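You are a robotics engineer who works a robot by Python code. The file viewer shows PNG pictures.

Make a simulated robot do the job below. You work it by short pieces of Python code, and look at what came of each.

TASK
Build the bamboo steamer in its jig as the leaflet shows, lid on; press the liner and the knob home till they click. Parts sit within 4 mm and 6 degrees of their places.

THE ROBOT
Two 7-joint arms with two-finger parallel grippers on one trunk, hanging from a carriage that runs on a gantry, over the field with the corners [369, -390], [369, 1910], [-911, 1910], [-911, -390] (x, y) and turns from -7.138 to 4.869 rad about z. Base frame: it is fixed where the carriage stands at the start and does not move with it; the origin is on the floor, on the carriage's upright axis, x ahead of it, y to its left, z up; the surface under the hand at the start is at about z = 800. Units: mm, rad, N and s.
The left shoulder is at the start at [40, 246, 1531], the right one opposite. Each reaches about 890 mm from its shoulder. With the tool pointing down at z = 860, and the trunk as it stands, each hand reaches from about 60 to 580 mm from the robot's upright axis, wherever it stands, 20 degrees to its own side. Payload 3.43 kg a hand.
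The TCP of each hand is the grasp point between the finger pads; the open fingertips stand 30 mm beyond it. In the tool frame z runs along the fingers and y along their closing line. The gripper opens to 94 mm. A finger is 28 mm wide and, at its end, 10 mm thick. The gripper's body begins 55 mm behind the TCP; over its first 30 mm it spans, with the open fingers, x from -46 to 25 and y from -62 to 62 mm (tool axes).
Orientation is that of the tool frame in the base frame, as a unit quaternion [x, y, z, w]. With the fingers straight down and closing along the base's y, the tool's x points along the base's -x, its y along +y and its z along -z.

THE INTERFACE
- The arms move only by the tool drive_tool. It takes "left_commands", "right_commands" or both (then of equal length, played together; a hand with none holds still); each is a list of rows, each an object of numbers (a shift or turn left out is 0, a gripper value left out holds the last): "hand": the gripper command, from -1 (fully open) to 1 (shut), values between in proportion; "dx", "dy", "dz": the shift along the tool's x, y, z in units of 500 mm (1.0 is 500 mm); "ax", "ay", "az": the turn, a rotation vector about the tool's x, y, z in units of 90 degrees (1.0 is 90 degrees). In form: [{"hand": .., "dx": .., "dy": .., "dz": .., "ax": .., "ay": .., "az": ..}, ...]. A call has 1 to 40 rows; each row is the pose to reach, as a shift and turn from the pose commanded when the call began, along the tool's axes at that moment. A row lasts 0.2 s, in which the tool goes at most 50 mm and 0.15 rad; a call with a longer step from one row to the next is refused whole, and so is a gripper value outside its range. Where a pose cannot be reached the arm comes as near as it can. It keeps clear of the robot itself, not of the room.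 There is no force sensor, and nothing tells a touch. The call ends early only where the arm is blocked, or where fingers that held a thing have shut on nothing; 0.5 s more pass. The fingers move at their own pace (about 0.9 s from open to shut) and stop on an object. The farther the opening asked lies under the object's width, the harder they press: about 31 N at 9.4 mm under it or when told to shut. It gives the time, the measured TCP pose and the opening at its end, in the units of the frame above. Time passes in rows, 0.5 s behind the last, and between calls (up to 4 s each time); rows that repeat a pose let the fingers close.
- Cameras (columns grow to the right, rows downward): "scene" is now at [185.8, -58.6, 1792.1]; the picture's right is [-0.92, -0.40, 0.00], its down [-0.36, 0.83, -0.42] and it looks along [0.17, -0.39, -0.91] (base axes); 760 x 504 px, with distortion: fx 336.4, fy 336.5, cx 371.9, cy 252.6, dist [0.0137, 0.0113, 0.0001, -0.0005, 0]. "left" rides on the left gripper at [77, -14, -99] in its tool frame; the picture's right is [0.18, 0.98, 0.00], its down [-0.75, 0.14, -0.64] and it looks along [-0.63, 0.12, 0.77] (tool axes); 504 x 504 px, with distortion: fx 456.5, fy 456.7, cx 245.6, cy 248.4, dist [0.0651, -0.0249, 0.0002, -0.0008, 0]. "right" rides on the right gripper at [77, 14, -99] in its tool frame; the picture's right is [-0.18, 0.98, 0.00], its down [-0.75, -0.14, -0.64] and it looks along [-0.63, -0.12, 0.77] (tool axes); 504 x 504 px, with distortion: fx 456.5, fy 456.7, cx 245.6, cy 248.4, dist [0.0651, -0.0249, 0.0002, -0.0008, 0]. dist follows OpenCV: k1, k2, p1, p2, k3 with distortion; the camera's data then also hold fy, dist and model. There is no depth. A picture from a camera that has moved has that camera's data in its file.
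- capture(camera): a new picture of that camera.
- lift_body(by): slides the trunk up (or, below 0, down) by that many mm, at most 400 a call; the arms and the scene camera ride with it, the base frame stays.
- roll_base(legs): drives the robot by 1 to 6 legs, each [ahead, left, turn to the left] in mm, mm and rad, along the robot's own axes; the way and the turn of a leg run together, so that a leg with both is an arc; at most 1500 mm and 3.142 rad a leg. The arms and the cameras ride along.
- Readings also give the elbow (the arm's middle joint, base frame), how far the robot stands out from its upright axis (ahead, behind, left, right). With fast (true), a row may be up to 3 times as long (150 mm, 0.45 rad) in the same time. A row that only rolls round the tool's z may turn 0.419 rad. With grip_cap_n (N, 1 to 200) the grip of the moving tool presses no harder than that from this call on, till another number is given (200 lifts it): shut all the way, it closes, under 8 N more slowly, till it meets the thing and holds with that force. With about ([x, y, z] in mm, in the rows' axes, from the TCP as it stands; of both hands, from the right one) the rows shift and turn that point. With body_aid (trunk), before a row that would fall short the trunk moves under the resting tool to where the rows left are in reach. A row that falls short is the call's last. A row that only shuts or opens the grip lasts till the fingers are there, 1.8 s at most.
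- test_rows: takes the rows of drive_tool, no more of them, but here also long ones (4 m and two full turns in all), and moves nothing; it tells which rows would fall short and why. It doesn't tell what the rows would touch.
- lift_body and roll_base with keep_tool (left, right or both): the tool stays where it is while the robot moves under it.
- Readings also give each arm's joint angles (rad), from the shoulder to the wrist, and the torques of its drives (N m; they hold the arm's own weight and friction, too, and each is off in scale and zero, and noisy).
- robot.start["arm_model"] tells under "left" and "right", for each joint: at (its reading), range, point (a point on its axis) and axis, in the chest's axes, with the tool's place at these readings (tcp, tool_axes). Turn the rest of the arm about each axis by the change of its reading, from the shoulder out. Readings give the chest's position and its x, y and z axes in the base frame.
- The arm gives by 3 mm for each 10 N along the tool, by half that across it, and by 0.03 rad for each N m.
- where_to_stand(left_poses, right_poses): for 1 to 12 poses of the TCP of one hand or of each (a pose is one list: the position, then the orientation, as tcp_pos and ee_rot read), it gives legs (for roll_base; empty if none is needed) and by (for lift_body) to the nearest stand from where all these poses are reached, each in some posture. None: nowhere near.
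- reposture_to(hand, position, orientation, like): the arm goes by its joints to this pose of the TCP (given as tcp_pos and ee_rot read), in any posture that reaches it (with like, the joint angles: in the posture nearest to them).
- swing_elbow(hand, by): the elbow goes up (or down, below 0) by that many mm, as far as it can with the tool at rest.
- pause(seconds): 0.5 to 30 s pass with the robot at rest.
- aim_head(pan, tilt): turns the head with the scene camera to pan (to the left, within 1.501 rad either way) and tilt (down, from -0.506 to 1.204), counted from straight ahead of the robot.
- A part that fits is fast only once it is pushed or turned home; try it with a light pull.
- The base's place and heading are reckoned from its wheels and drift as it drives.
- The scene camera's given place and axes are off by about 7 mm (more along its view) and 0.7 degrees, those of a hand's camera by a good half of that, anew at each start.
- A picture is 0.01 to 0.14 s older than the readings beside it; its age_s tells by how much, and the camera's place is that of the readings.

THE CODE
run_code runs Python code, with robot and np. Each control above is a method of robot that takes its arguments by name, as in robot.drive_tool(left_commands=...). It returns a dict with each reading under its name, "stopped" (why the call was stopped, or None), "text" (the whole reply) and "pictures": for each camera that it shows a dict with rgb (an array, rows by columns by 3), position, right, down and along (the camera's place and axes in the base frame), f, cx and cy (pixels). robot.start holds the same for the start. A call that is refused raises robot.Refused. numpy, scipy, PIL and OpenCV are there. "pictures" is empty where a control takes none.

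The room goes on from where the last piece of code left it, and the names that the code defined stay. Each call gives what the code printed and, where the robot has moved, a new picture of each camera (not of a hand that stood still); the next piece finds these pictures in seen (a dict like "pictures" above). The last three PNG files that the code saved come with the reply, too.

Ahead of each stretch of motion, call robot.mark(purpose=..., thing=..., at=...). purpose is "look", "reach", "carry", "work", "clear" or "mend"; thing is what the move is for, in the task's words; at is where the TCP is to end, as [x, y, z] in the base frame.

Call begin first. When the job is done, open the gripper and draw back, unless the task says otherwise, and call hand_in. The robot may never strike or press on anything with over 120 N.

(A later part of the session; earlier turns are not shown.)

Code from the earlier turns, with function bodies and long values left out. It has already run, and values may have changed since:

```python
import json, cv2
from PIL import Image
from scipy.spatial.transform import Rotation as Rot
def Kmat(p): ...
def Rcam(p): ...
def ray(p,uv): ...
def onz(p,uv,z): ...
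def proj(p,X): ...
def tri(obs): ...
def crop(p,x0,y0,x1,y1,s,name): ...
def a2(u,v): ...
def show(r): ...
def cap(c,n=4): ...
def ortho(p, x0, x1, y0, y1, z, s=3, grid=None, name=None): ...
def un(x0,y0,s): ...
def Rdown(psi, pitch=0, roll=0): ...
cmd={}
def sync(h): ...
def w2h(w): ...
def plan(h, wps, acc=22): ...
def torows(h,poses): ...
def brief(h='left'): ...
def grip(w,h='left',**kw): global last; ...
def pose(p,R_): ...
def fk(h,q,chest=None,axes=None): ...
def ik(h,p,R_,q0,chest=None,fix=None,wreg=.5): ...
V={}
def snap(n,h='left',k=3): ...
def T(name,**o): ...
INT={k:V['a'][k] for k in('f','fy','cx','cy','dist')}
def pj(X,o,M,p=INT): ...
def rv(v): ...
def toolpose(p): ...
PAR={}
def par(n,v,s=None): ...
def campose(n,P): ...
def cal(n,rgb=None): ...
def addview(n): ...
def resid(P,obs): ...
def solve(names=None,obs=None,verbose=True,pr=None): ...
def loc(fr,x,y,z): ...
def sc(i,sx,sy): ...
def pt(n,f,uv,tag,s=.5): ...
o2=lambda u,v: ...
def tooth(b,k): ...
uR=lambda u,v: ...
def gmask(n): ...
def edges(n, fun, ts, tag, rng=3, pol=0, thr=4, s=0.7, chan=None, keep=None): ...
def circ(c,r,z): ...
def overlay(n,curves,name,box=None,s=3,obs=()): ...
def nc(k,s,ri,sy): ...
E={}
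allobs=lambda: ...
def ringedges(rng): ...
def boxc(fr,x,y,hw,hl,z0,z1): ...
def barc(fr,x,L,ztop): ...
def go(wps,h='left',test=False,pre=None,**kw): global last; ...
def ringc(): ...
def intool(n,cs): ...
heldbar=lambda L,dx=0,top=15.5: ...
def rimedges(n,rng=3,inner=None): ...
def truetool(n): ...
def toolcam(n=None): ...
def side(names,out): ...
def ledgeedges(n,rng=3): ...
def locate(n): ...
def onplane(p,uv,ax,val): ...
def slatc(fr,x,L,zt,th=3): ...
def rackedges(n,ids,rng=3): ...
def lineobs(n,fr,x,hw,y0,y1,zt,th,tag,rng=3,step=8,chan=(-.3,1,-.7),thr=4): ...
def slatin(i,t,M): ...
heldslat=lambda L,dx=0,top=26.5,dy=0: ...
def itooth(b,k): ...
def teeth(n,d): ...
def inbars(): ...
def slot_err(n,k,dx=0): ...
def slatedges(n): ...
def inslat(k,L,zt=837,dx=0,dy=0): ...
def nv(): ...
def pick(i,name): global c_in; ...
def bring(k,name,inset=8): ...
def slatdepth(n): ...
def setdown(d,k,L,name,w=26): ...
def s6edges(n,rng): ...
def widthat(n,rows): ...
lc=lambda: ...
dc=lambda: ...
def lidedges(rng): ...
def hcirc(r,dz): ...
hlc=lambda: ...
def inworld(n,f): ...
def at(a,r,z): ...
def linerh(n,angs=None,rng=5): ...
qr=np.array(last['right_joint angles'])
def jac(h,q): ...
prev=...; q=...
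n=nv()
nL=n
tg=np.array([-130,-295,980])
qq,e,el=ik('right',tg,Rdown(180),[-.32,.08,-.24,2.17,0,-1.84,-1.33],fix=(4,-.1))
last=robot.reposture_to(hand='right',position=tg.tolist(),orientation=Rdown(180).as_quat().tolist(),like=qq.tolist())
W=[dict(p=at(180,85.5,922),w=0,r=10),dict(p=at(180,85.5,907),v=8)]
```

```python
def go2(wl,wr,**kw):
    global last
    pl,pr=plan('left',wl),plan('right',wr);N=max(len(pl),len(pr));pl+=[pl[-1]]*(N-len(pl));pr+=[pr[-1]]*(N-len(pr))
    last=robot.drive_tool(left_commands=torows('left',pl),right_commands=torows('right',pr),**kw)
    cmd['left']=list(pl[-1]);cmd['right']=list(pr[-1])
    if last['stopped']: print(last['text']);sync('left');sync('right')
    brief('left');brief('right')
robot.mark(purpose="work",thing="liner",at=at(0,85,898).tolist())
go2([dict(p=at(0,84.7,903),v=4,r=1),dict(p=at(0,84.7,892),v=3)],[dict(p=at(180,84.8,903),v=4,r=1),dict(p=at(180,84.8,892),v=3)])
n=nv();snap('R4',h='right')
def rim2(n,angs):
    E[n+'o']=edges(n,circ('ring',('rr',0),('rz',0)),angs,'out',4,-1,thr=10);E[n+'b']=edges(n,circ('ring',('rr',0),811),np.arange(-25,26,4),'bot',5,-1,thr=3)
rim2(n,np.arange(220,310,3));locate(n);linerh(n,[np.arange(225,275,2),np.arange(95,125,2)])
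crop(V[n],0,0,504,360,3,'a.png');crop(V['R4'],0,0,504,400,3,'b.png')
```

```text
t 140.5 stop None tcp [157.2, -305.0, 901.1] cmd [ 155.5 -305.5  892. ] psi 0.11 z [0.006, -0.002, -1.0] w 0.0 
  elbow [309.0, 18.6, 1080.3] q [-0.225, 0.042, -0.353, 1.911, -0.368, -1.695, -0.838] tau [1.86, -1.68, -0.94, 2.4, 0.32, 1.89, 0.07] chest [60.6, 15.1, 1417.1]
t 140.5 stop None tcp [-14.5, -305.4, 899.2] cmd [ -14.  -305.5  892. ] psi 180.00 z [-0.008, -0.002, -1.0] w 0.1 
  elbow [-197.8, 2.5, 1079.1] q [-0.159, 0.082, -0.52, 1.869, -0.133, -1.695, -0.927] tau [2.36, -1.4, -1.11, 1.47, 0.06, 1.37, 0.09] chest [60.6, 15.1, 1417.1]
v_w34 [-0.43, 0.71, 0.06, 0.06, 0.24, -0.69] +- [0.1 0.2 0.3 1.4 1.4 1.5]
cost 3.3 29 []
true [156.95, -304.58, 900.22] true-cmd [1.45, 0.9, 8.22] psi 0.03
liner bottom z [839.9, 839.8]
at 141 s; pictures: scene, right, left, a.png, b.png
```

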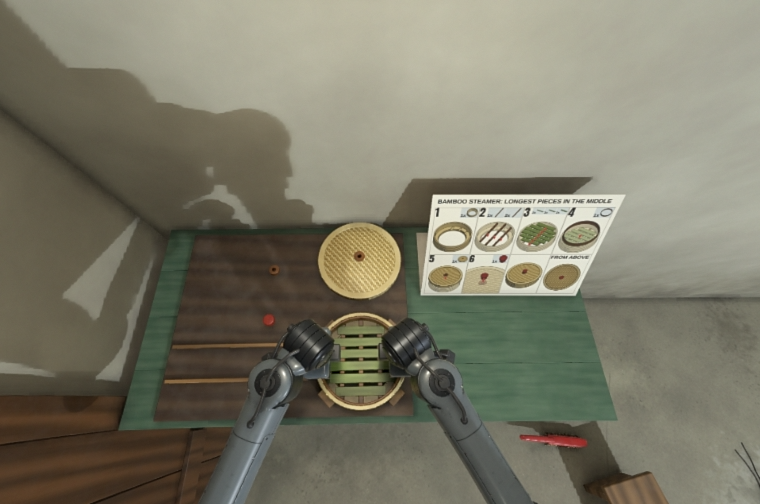

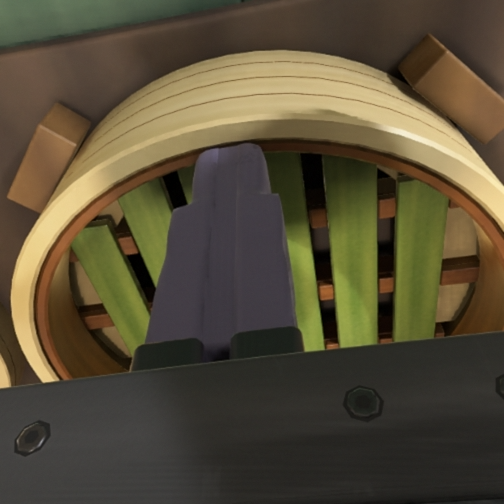

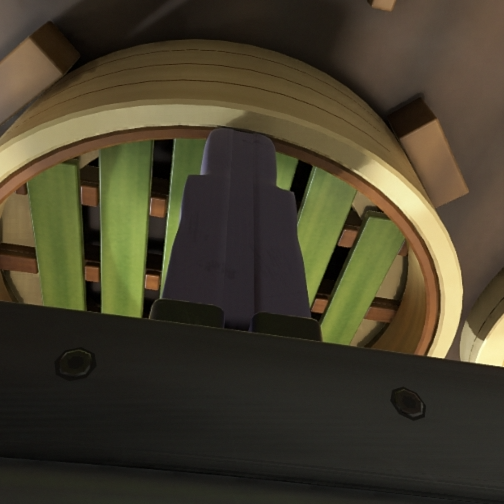

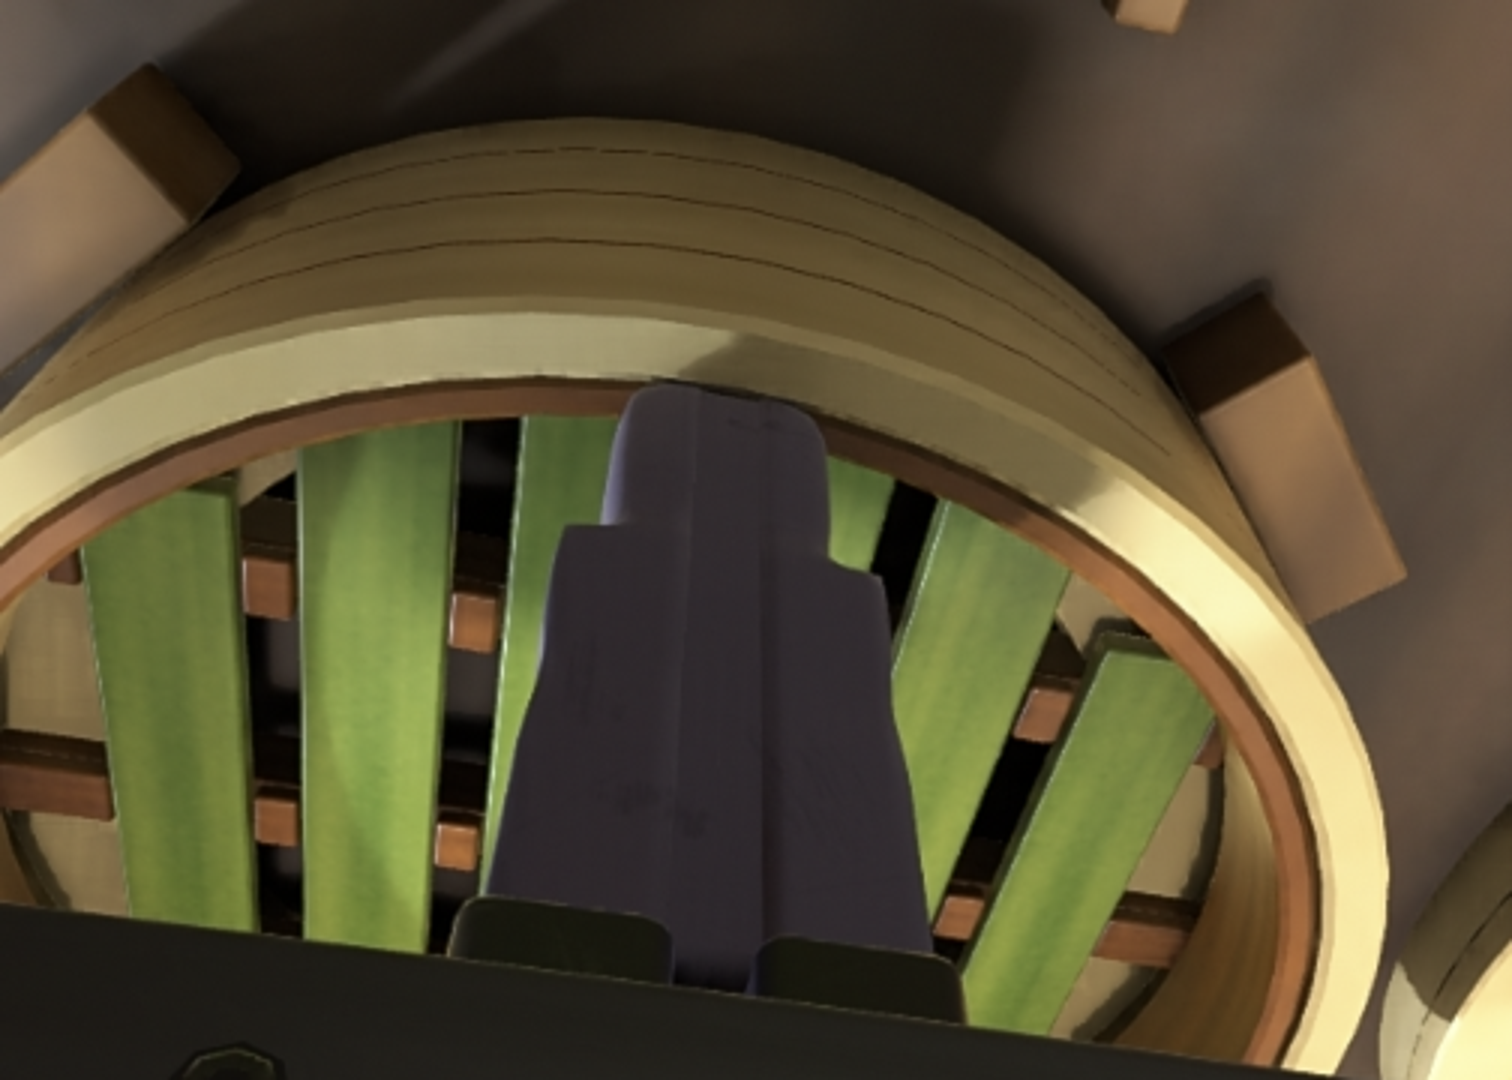

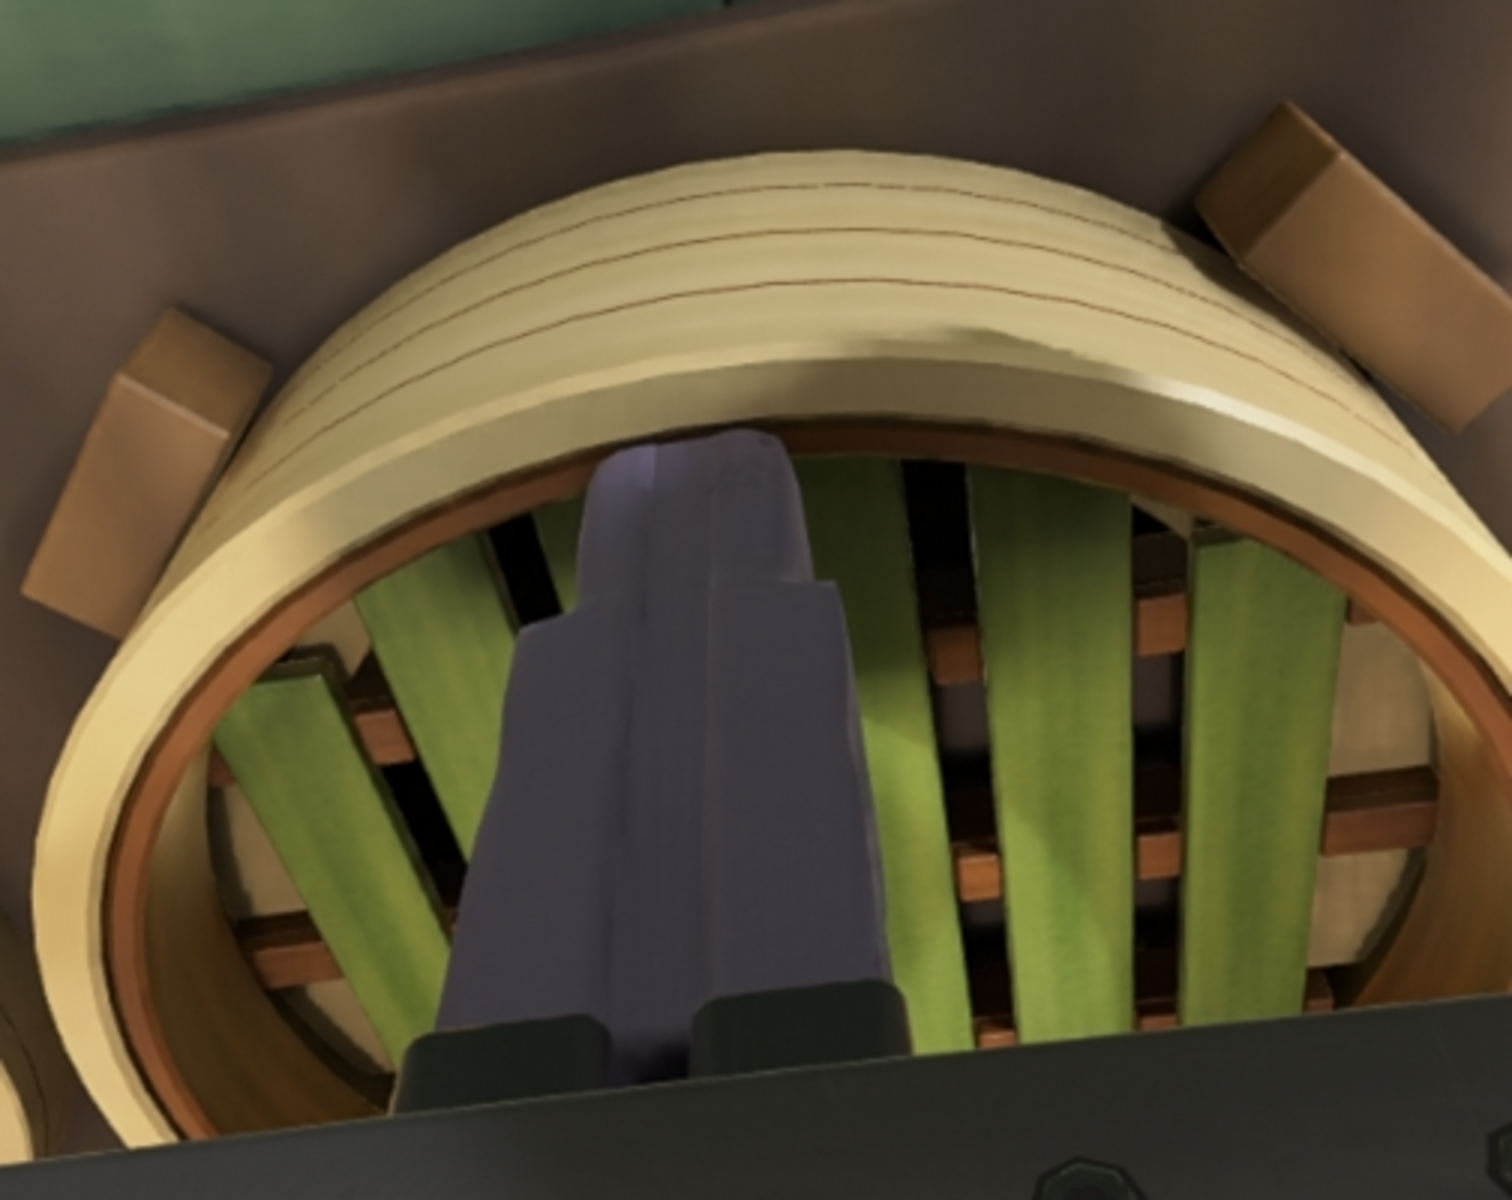

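```python
go2([dict(p=at(0,84.2,906),v=6)],[dict(p=at(180,84.6,906),v=6)])
np_=n;n=nv();snap('R5',h='right')
for k in(nL,np_,n):
    rim2(k,np.arange(220,310,3));locate(k);linerh(k,[np.arange(225,275,2),np.arange(95,125,2)])
for k,f in zip((nL,np_,n),'bcd'): ortho(cal(k),10,130,-425,-365,839,9,None,f+'.png')
ims=[np.array(Image.open(f+'.png')) for f in 'bcd']
import os
for f in 'bcd': os.remove(f+'.png')
Image.fromarray(np.vstack(ims)).save('a.png')
```

```text
t 141.6 stop None tcp [155.0, -303.8, 906.5] cmd [ 155.  -305.5  906. ] psi 0.00 z [-0.004, -0.0, -1.0] w 0.0 
  elbow [306.4, 20.0, 1080.2] q [-0.232, 0.028, -0.342, 1.932, -0.37, -1.709, -0.85] tau [4.04, -5.81, -0.9, 12.68, 0.12, 0.01, 0.21] chest [60.8, 15.0, 1416.7]
t 141.6 stop None tcp [-13.4, -305.6, 906.0] cmd [ -13.8 -305.5  906. ] psi 180.00 z [-0.002, -0.002, -1.0] w 0.1 
  elbow [-197.0, 6.9, 1078.5] q [-0.164, 0.073, -0.511, 1.888, -0.136, -1.71, -0.935] tau [5.78, -3.49, -0.38, 8.92, -0.08, 0.12, 0.05] chest [60.8, 15.0, 1416.7]
v_w33 [-0.37, -0.01, 0.55, -0.69, 0.69, 0.0] +- [0.2 0.2 0.3 1.4 1.4 1.5]
cost 2.6 31 []
true [157.43, -304.19, 907.2] true-cmd [1.13, 1.29, 0.2] psi -0.12
liner bottom z [841.2, 841.4]
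v_w34 [-0.43, 0.7, 0.05, 0.11, 0.24, -0.68] +- [0.1 0.2 0.3 1.4 1.4 1.5]
cost 3.1 29 []
true [156.94, -304.59, 900.21] true-cmd [1.44, 0.89, 8.21] psi 0.04
liner bottom z [839.9, 840.0]
v_w35 [0.1, -0.12, 0.18, -0.56, 0.01, 0.12] +- [0.1 0.2 0.3 1.4 1.4 1.5]
cost 1.1 31 []
true [155.58, -304.23, 907.13] true-cmd [0.58, 1.25, 1.13] psi 0.01
liner bottom z [839.7, 840.8]
at 142 s; pictures: scene, right, left, a.png
```

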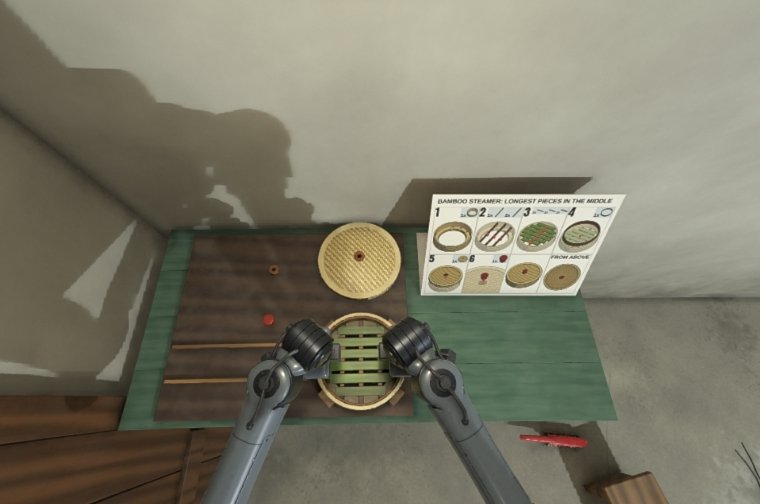

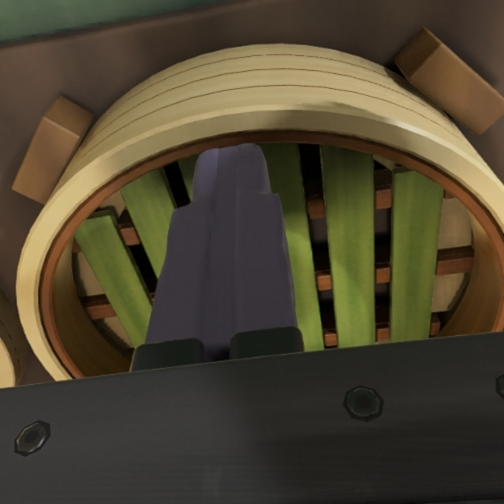

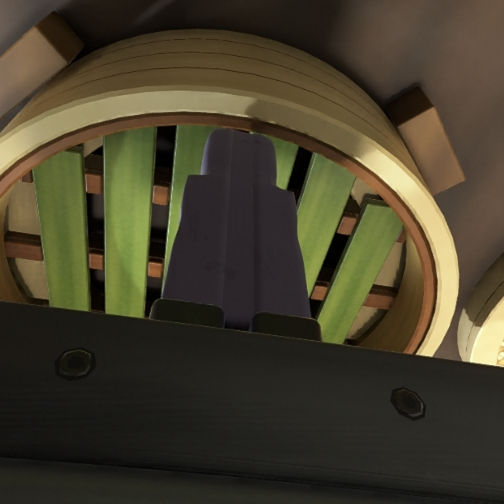

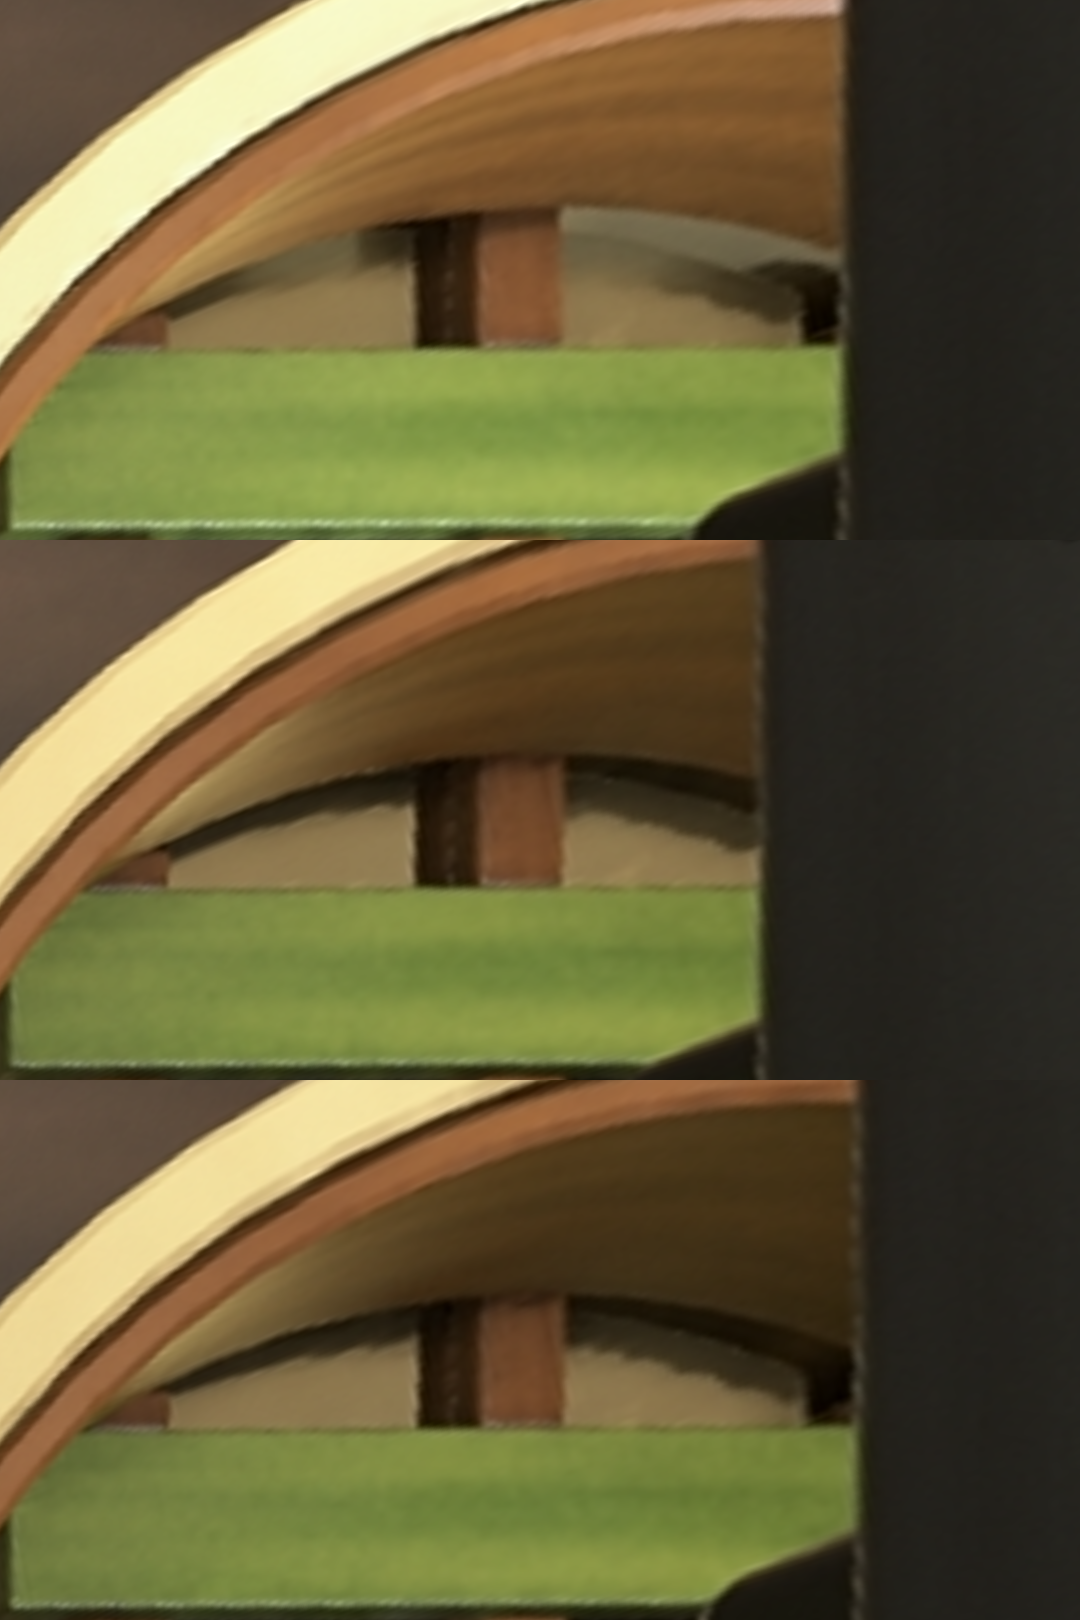

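```python
RC0r=Rot.from_matrix(np.array([[-0.185,0.9827,0],[-0.7527,-0.1417,-0.6429],[-0.6318,-0.1189,0.7660]]).T);PC0r=np.array([76.9,14.45,-99.3])
_campose=campose;_gmask=gmask
par('rmount',np.zeros(6),[3,3,3,7,7,7])
def campose(n,P):
    if n=='rtool': return PC0r+P['rmount'][:3],rv(P['rmount'][3:])@RC0r.as_matrix(),INT
    if n[0]=='R':
        t,M=V[n]['tp'];d=P['v_'+n];M=rv(d[3:])@M
        return t+d[:3]+M@(PC0r+P['rmount'][:3]),M@rv(P['rmount'][3:])@RC0r.as_matrix(),INT
    return _campose(n,P)
def gmask(n):
    if n[0]!='R': return _gmask(n)
    w=V[n]['w']/2;m=np.zeros((504,504),np.uint8);C=campose('rtool',PAR)
    for s in(-1,1):
        Pn=np.array([[x,s*y,z] for x in(-15,15) for y,z in((w-1,31),(w+11,31),(w+17,0),(w+18,-45),(w-3,-45),(w-3,10))])
        cv2.fillConvexPoly(m,cv2.convexHull(np.clip(pj(Pn,*C),-2000,2000).astype(np.int32)),1)
    cv2.fillConvexPoly(m,np.array([[0,386],[504,328],[504,504],[0,504]]),1)
    return cv2.dilate(m,np.ones((5,5)))>0
def addR(k):
    p=V[k];Ra=Rot.from_matrix(Rcam(p))*RC0r.inv();pa=p['position']-Ra.apply(PC0r)
    p['tp']=((pa+p['tcp'])/2,Rot.concatenate([Ra,p['rot'],p['cmd'][1]]).mean().as_matrix());addview(k)
for k in('R2','R3','R4','R5'): addR(k)
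uB=un(0,100,3)
for sx,sy,uv in [(1,-1,uB(233,217)),(-1,-1,uB(331,418)),(1,1,uB(1174,60))]:
    pt('rtool',(lambda sx,sy:lambda P:np.array([[sx*P['fw'][0],sy*47.05,30]]))(sx,sy),uv,'fing',1.5)
for (b,k),uv in {(0,-2):(567,595),(0,0):(791,564),(0,2):(1026,534),(1,-2):(610,711),(1,0):(819,684),(1,2):(1035,658)}.items(): pt('R2',itooth(b,k),uB(*uv),'it',.7)
teeth('R3',{(0,-2):(395,711),(0,1):(949,631),(0,2):(1150,601),(1,1):(973,848),(1,2):(1148,828)})
Rn=['rmount','v_R2','v_R3','v_R4','v_R5'];Ro=lambda:[o for o in allobs() if o[0][0]=='R' or o[0]=='rtool']
solve(Rn,Ro(),verbose=False)
def rimR(k):
    E[k+'o']=edges(k,circ('ring',('rr',0),('rz',0)),np.arange(225,320,3),'out',4,-1,thr=10);E[k+'b']=edges(k,circ('ring',('rr',0),811),np.arange(155,206,4),'bot',5,-1,thr=3)
for it in range(2):
    for k in('R3','R4','R5'): rimR(k)
    solve(Rn,Ro(),verbose=it==1)
for k in('R3','R4','R5'): print(k,truetool(k)[0]);linerh(k,[np.arange(265,310,2),np.arange(55,100,2)])
Image.fromarray(np.vstack([ortho(cal(k),10,130,-245,-185,839,8) for k in('R3','R4','R5')])).save('a.png')
```

```text
rmount [-0.73, 2.15, 4.99, -1.92, 2.78, -7.7] +- [0.4 0.5 0.5 1.9 2.4 2.2]
v_R2 [-0.0, 0.03, 0.01, 0.33, -0.07, -0.07] +- [0.4 0.4 0.4 1.4 1.4 1.4]
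v_R3 [0.14, -0.1, 0.07, 0.17, -0.39, -0.07] +- [0.2 0.2 0.3 1.4 1.4 1.4]
v_R4 [-0.19, 0.21, 0.26, -0.55, 0.11, 0.2] +- [0.2 0.3 0.3 1.4 1.4 1.5]
v_R5 [-0.14, 0.21, -0.39, 0.21, 0.51, 0.2] +- [0.2 0.3 0.3 1.4 1.4 1.5]
cost 9.8 147 [('rtool', 'fing', 1.5)]
R3 [ -15.5 -305.1  906.9]
liner bottom z [840.9, 842.0]
R4 [ -14.5 -305.4  900.2]
liner bottom z [840.3, 840.0]
R5 [ -14.2 -305.2  906.4]
liner bottom z [840.2, 840.6]
at 142 s; pictures: a.png
```

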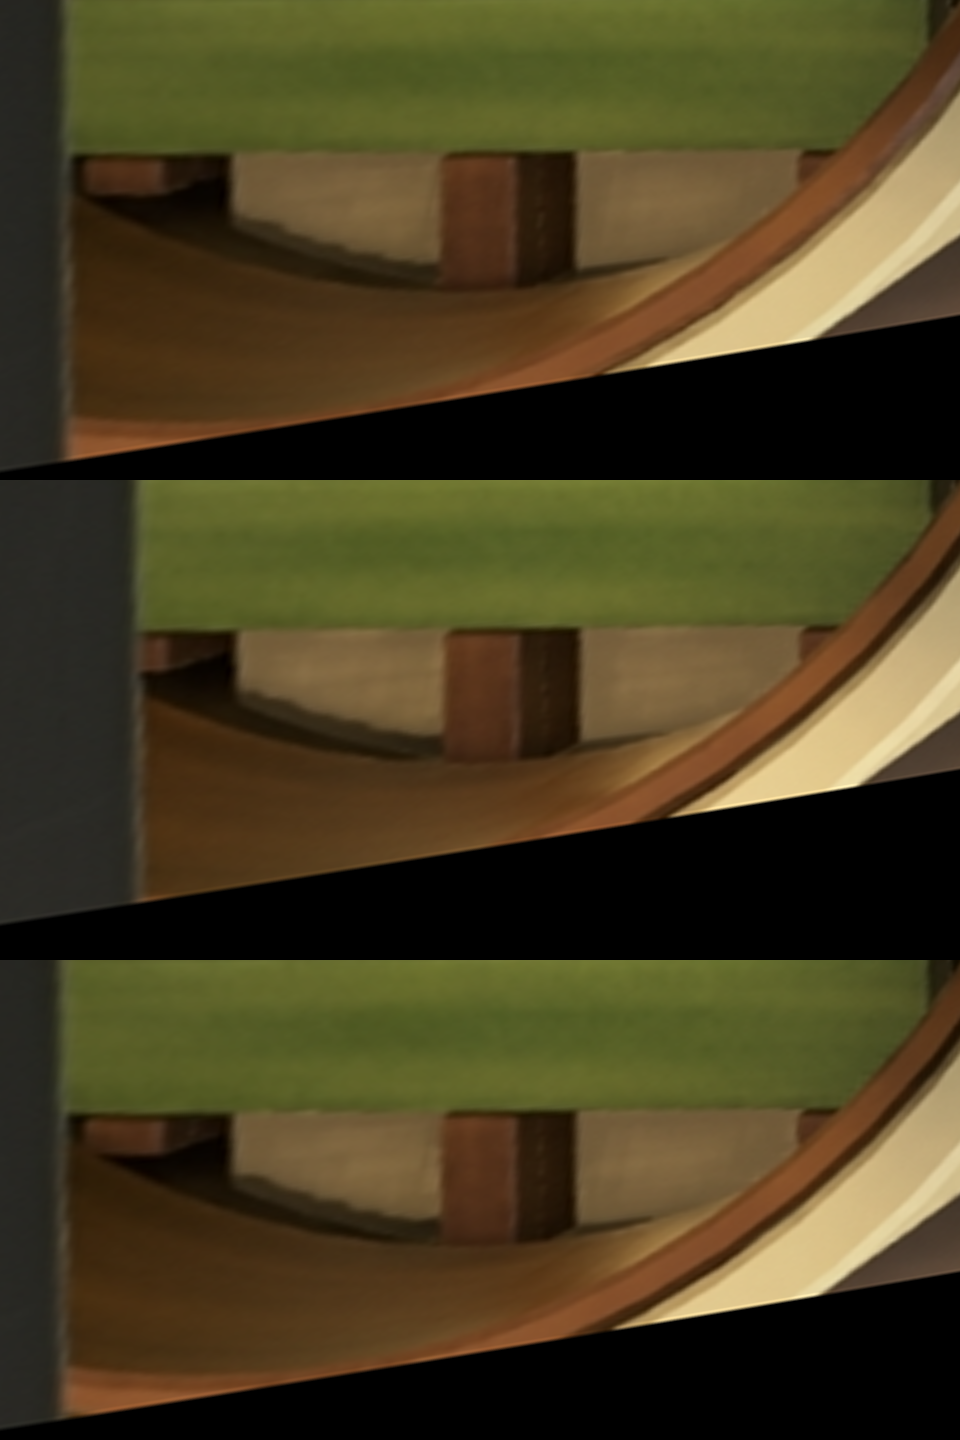

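```python
go2([dict(p=at(0,83.2,903),v=4,r=1),dict(p=at(0,83.2,890.5),v=3)],[dict(p=at(180,83.9,903),v=4,r=1),dict(p=at(180,83.9,890),v=3)])
def both(k):
    n=nv();snap(k,h='right');addR(k)
    for it in range(2):
        rim2(n,np.arange(220,310,3));rimR(k);solve(['v_'+n,'v_'+k],[o for o in allobs() if o[0] in(n,k)],verbose=False)
    print(truetool(n)[0],truetool(k)[0])
    a=linerh(n,[np.arange(225,275,2),np.arange(95,125,2)]);b=linerh(k,[np.arange(265,310,2),np.arange(55,100,2)]);print('mean',np.mean([x for x in a+b if x]))
    return n
n=both('R6')
crop(V[n],120,80,380,220,6,'a.png');crop(V['R6'],100,90,360,230,6,'b.png')
```

```text
t 142.9 stop None tcp [153.6, -304.6, 900.5] cmd [ 154.  -305.5  890.5] psi 0.11 z [0.004, -0.002, -1.0] w 0.0 
  elbow [313.0, 13.4, 1075.7] q [-0.222, 0.042, -0.361, 1.908, -0.367, -1.695, -0.829] tau [0.85, -1.6, 0.49, 2.23, 0.26, 1.65, 0.09] chest [59.8, 15.0, 1416.7]
t 142.9 stop None tcp [-13.0, -305.2, 900.0] cmd [ -13.1 -305.5  890. ] psi -179.89 z [-0.012, -0.0, -1.0] w 0.1 
  elbow [-196.9, 1.8, 1077.0] q [-0.154, 0.082, -0.525, 1.866, -0.134, -1.698, -0.922] tau [2.61, -0.58, -0.31, -0.08, 0.16, 2.02, 0.08] chest [59.8, 15.0, 1416.7]
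[ 154.2 -304.1  900.5] [ -13.4 -305.5  899.9]
liner bottom z [840.1, 840.7]
liner bottom z [840.4, 839.6]
mean 840.2
at 143 s; pictures: scene, right, left, a.png, b.png
```

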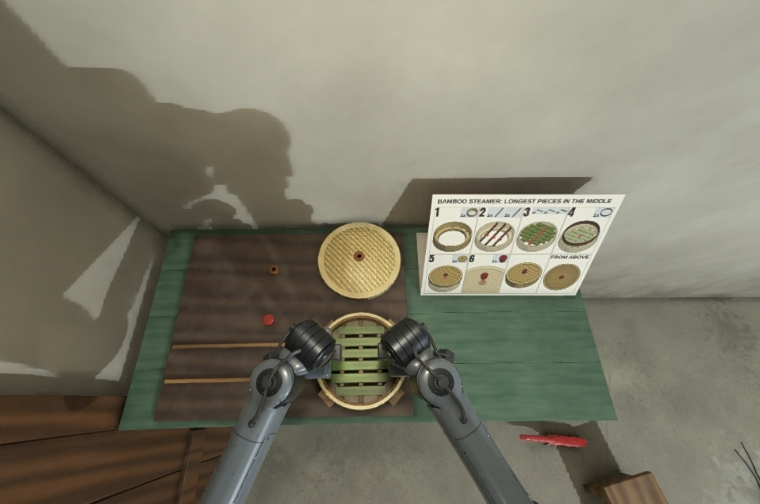

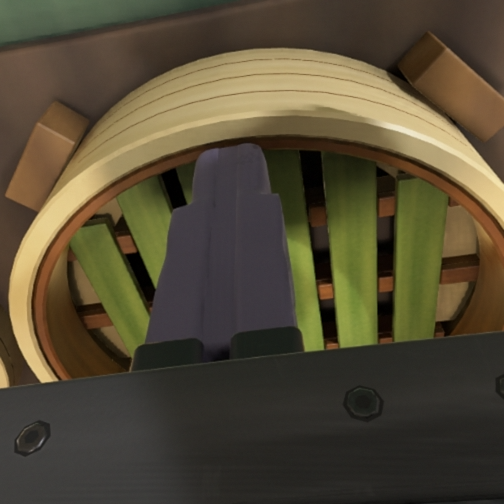

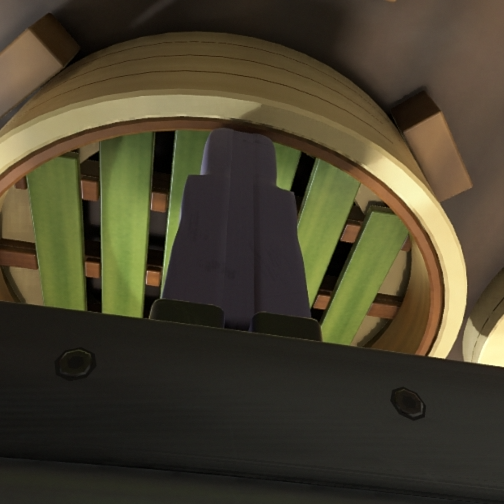

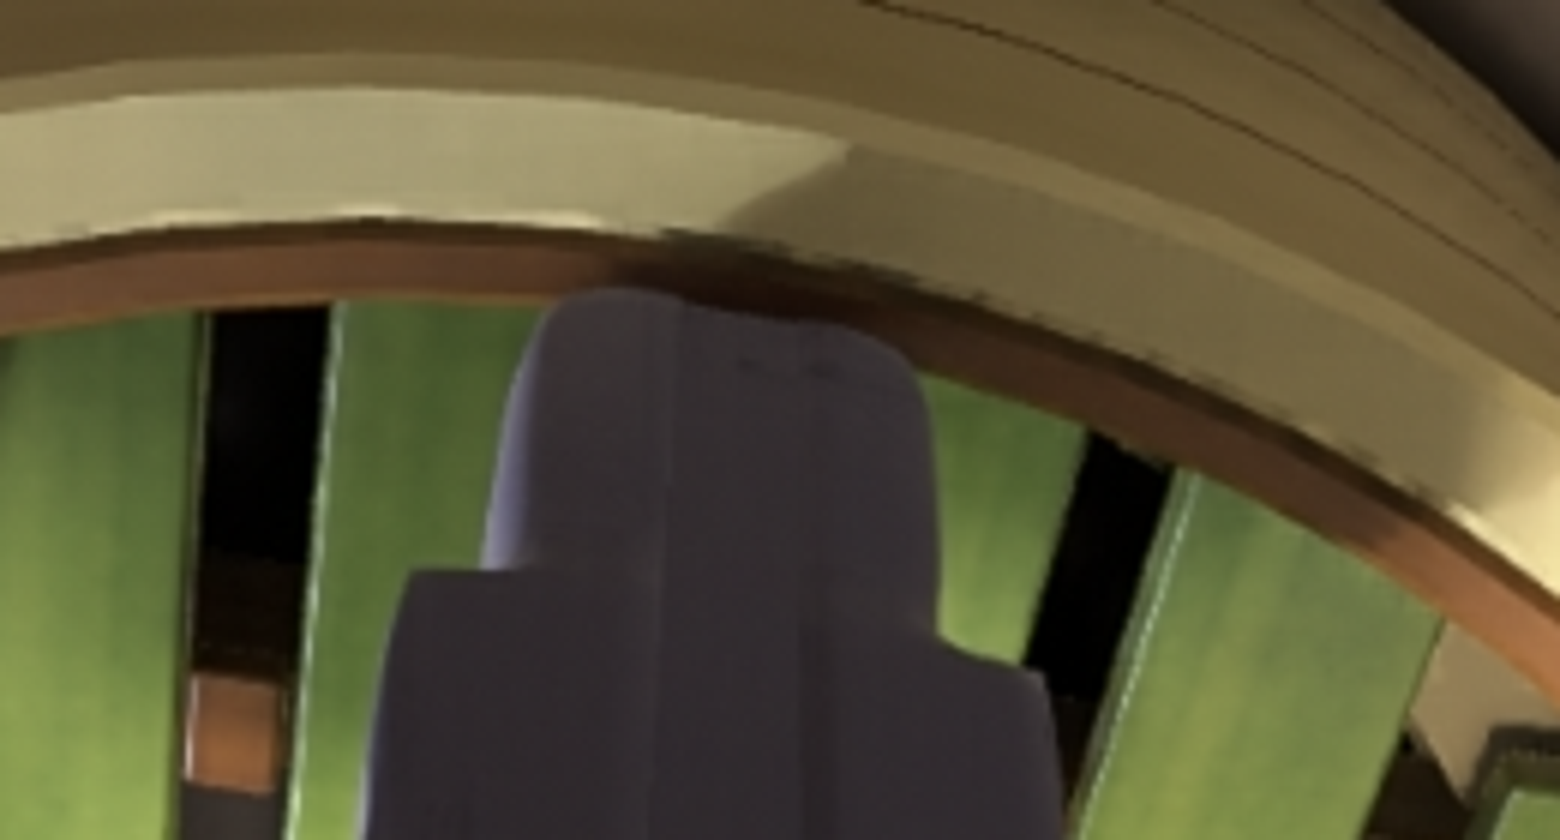

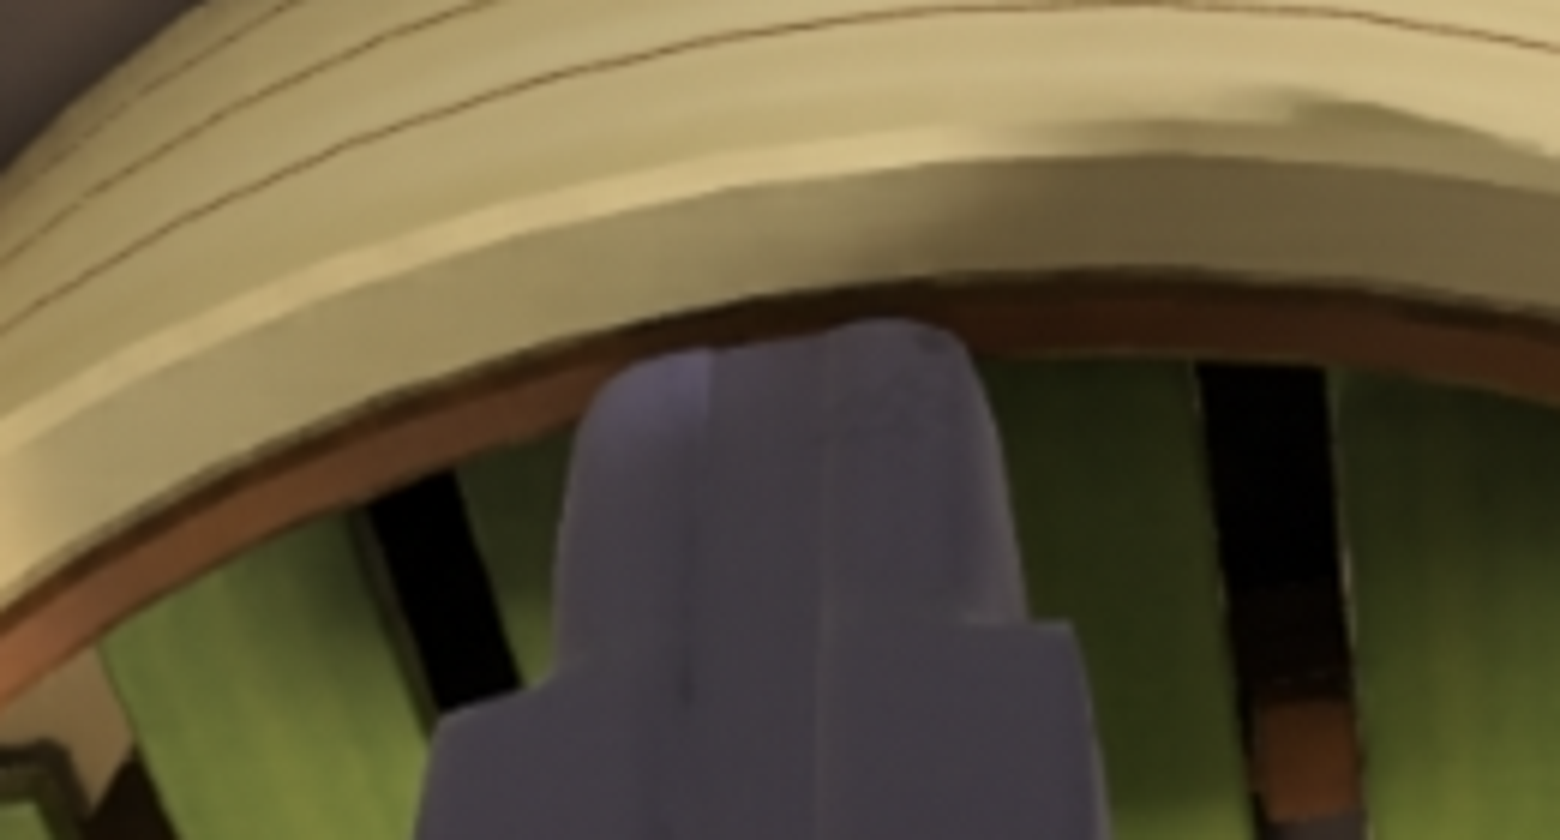

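```python
robot.mark(purpose="work",thing="liner",at=at(0,81.4,890).tolist())
mk=lambda a,o:[dict(p=at(a,83+o,904),v=8,r=1.5),dict(p=at(a,77.5+o,903),v=6,r=2),dict(p=at(a,78+o,888),v=8,r=2),dict(p=at(a,81.4+o,888),v=3)]
go2(mk(0,-.3),mk(180,-.3));n=both('R7')
crop(V[n],120,80,380,220,6,'a.png');crop(V['R7'],100,90,360,230,6,'b.png')
```

```text
t 144.5 stop None tcp [151.4, -307.3, 888.5] cmd [ 151.9 -305.5  888. ] psi 0.00 z [0.0, 0.0, -1.0] w 0.0 
  elbow [311.3, 14.3, 1079.0] q [-0.216, 0.045, -0.365, 1.876, -0.367, -1.662, -0.826] tau [3.58, -4.78, 0.13, 12.95, 0.12, 0.07, 0.01] chest [60.8, 15.4, 1416.2]
t 144.5 stop None tcp [-8.4, -307.0, 888.6] cmd [ -10.3 -305.5  888. ] psi 180.00 z [-0.002, -0.002, -1.0] w 0.1 
  elbow [-195.4, 5.2, 1078.6] q [-0.155, 0.079, -0.524, 1.834, -0.138, -1.662, -0.92] tau [5.96, -3.87, -0.47, 8.46, -0.02, 0.12, 0.09] chest [60.8, 15.4, 1416.2]
[ 152.2 -305.5  888.8] [ -10.5 -306.   888.7]
liner bottom z [None, None]
liner bottom z [839.9, 840.0]
mean 839.95
at 144 s; pictures: scene, right, left, a.png, b.png
```

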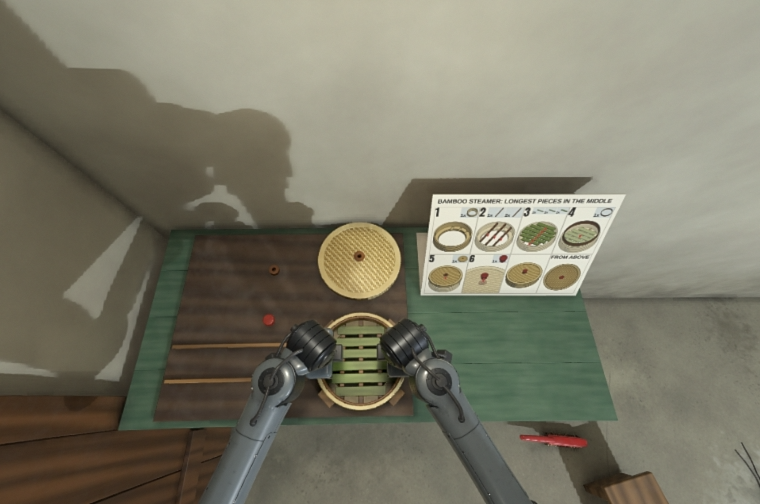

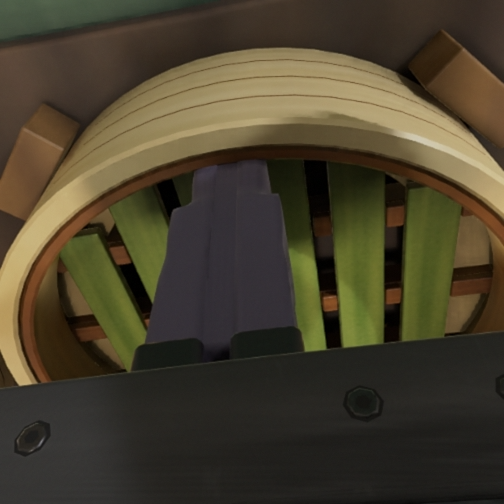

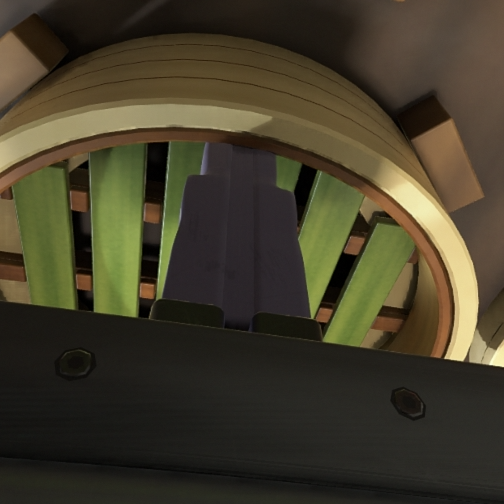

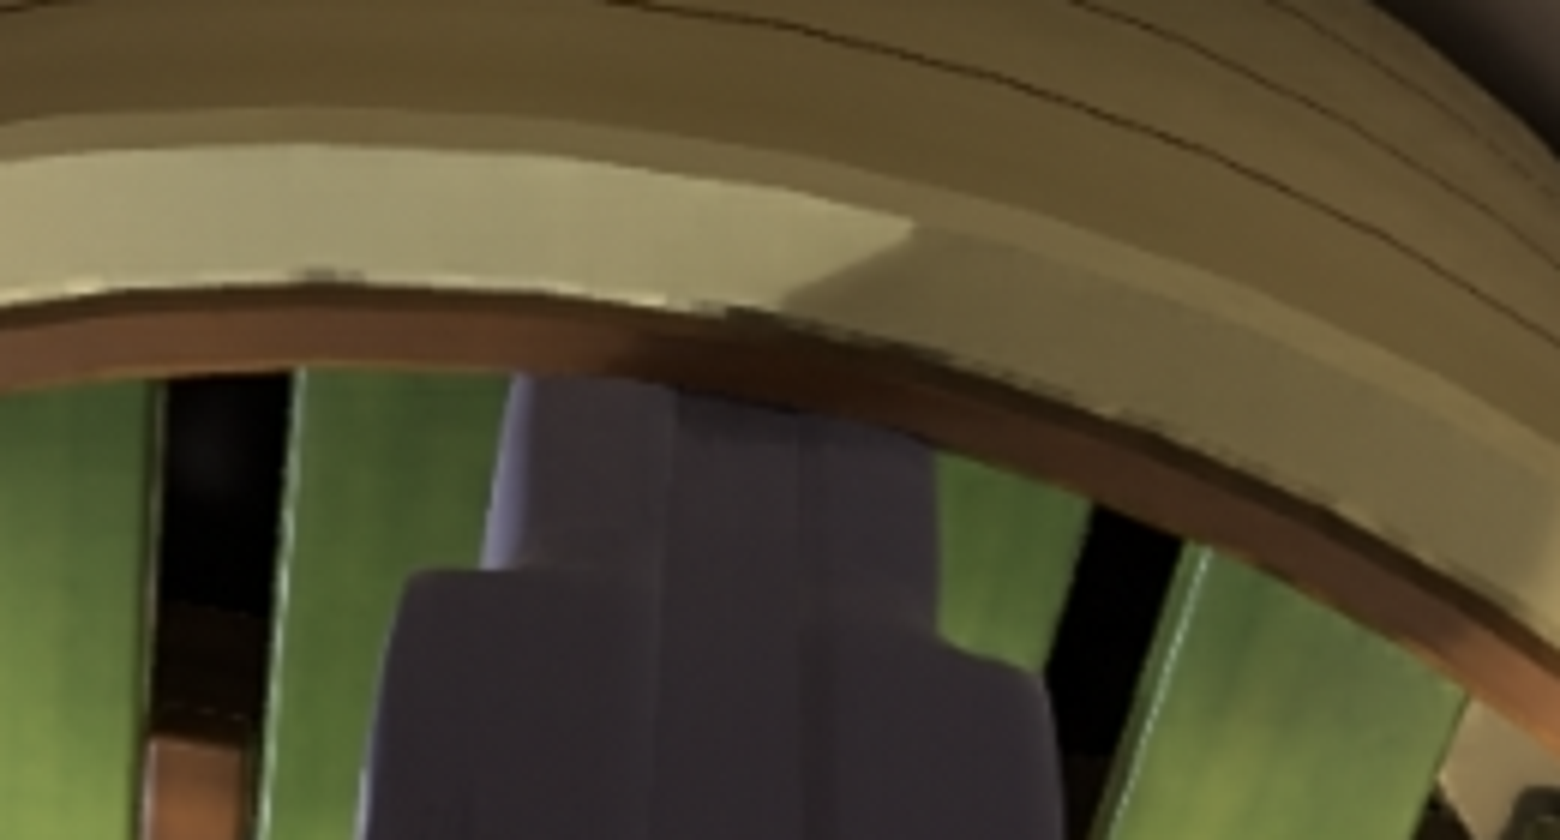

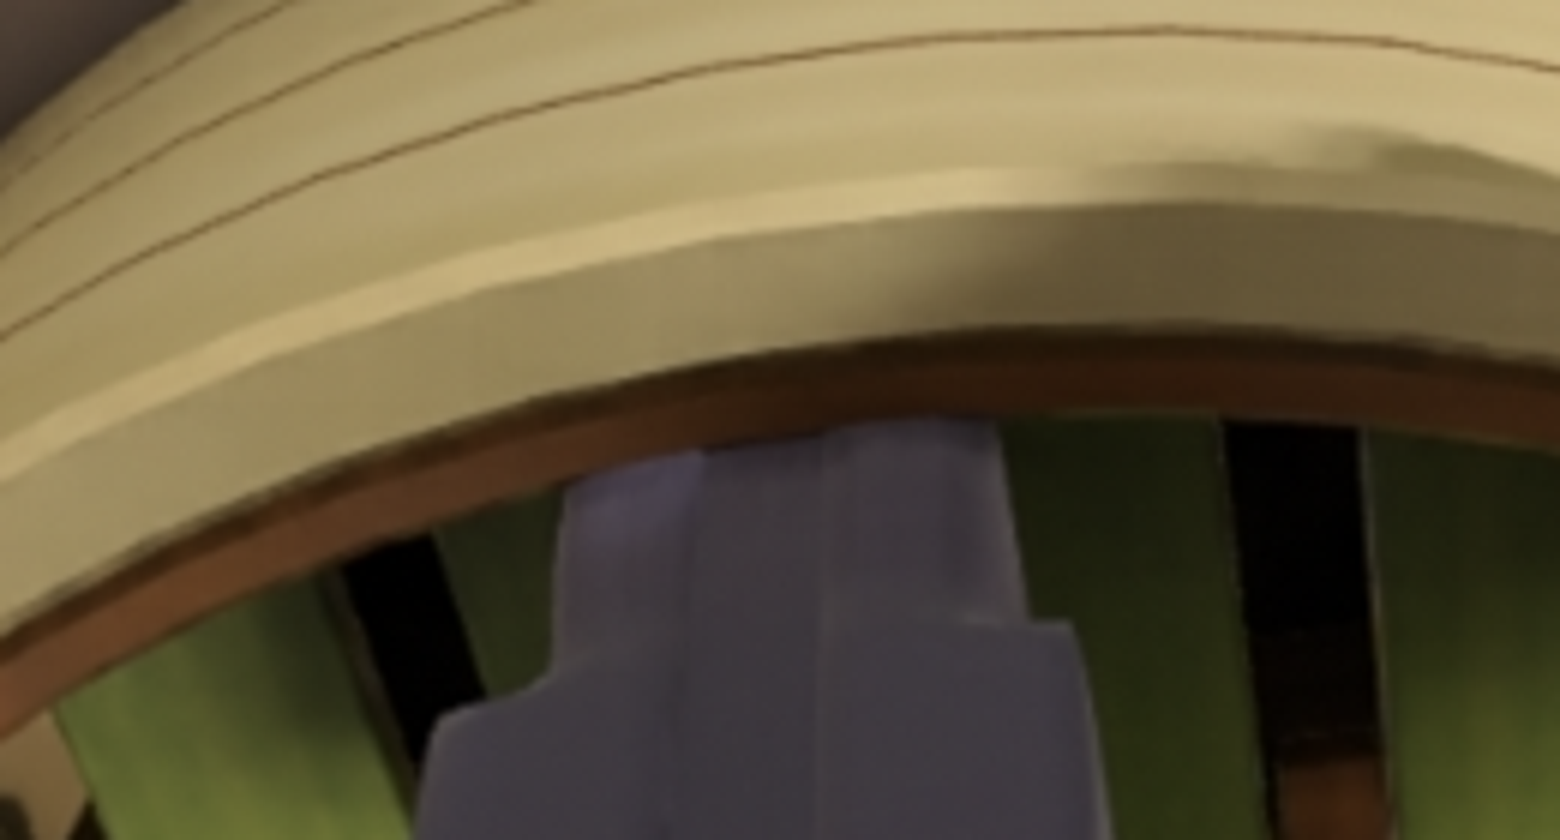

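```python
go2([dict(p=at(0,82.3,888),v=3)],[dict(p=at(180,82.3,888),v=3)]);n=both('R8')
```

```text
t 144.8 stop None tcp [151.7, -307.4, 888.1] cmd [ 153.1 -305.5  888. ] psi -0.00 z [-0.002, -0.002, -1.0] w 0.0 
  elbow [311.3, 14.3, 1079.0] q [-0.218, 0.045, -0.363, 1.876, -0.368, -1.658, -0.826] tau [3.12, -4.08, 0.03, 11.58, 0.11, -0.32, 0.11] chest [60.8, 15.4, 1416.2]
t 144.8 stop None tcp [-8.6, -306.9, 888.8] cmd [ -11.5 -305.5  888. ] psi 180.00 z [0.0, -0.004, -1.0] w 0.1 
  elbow [-195.4, 5.2, 1078.6] q [-0.155, 0.079, -0.522, 1.836, -0.138, -1.662, -0.92] tau [5.81, -3.04, 0.54, 8.77, 0.03, -0.21, 0.04] chest [60.8, 15.4, 1416.2]
[ 152.4 -305.6  888.4] [ -10.7 -305.9  888.8]
liner bottom z [839.6, None]
liner bottom z [840.2, 839.9]
mean 839.9000000000001
at 145 s; pictures: scene
```

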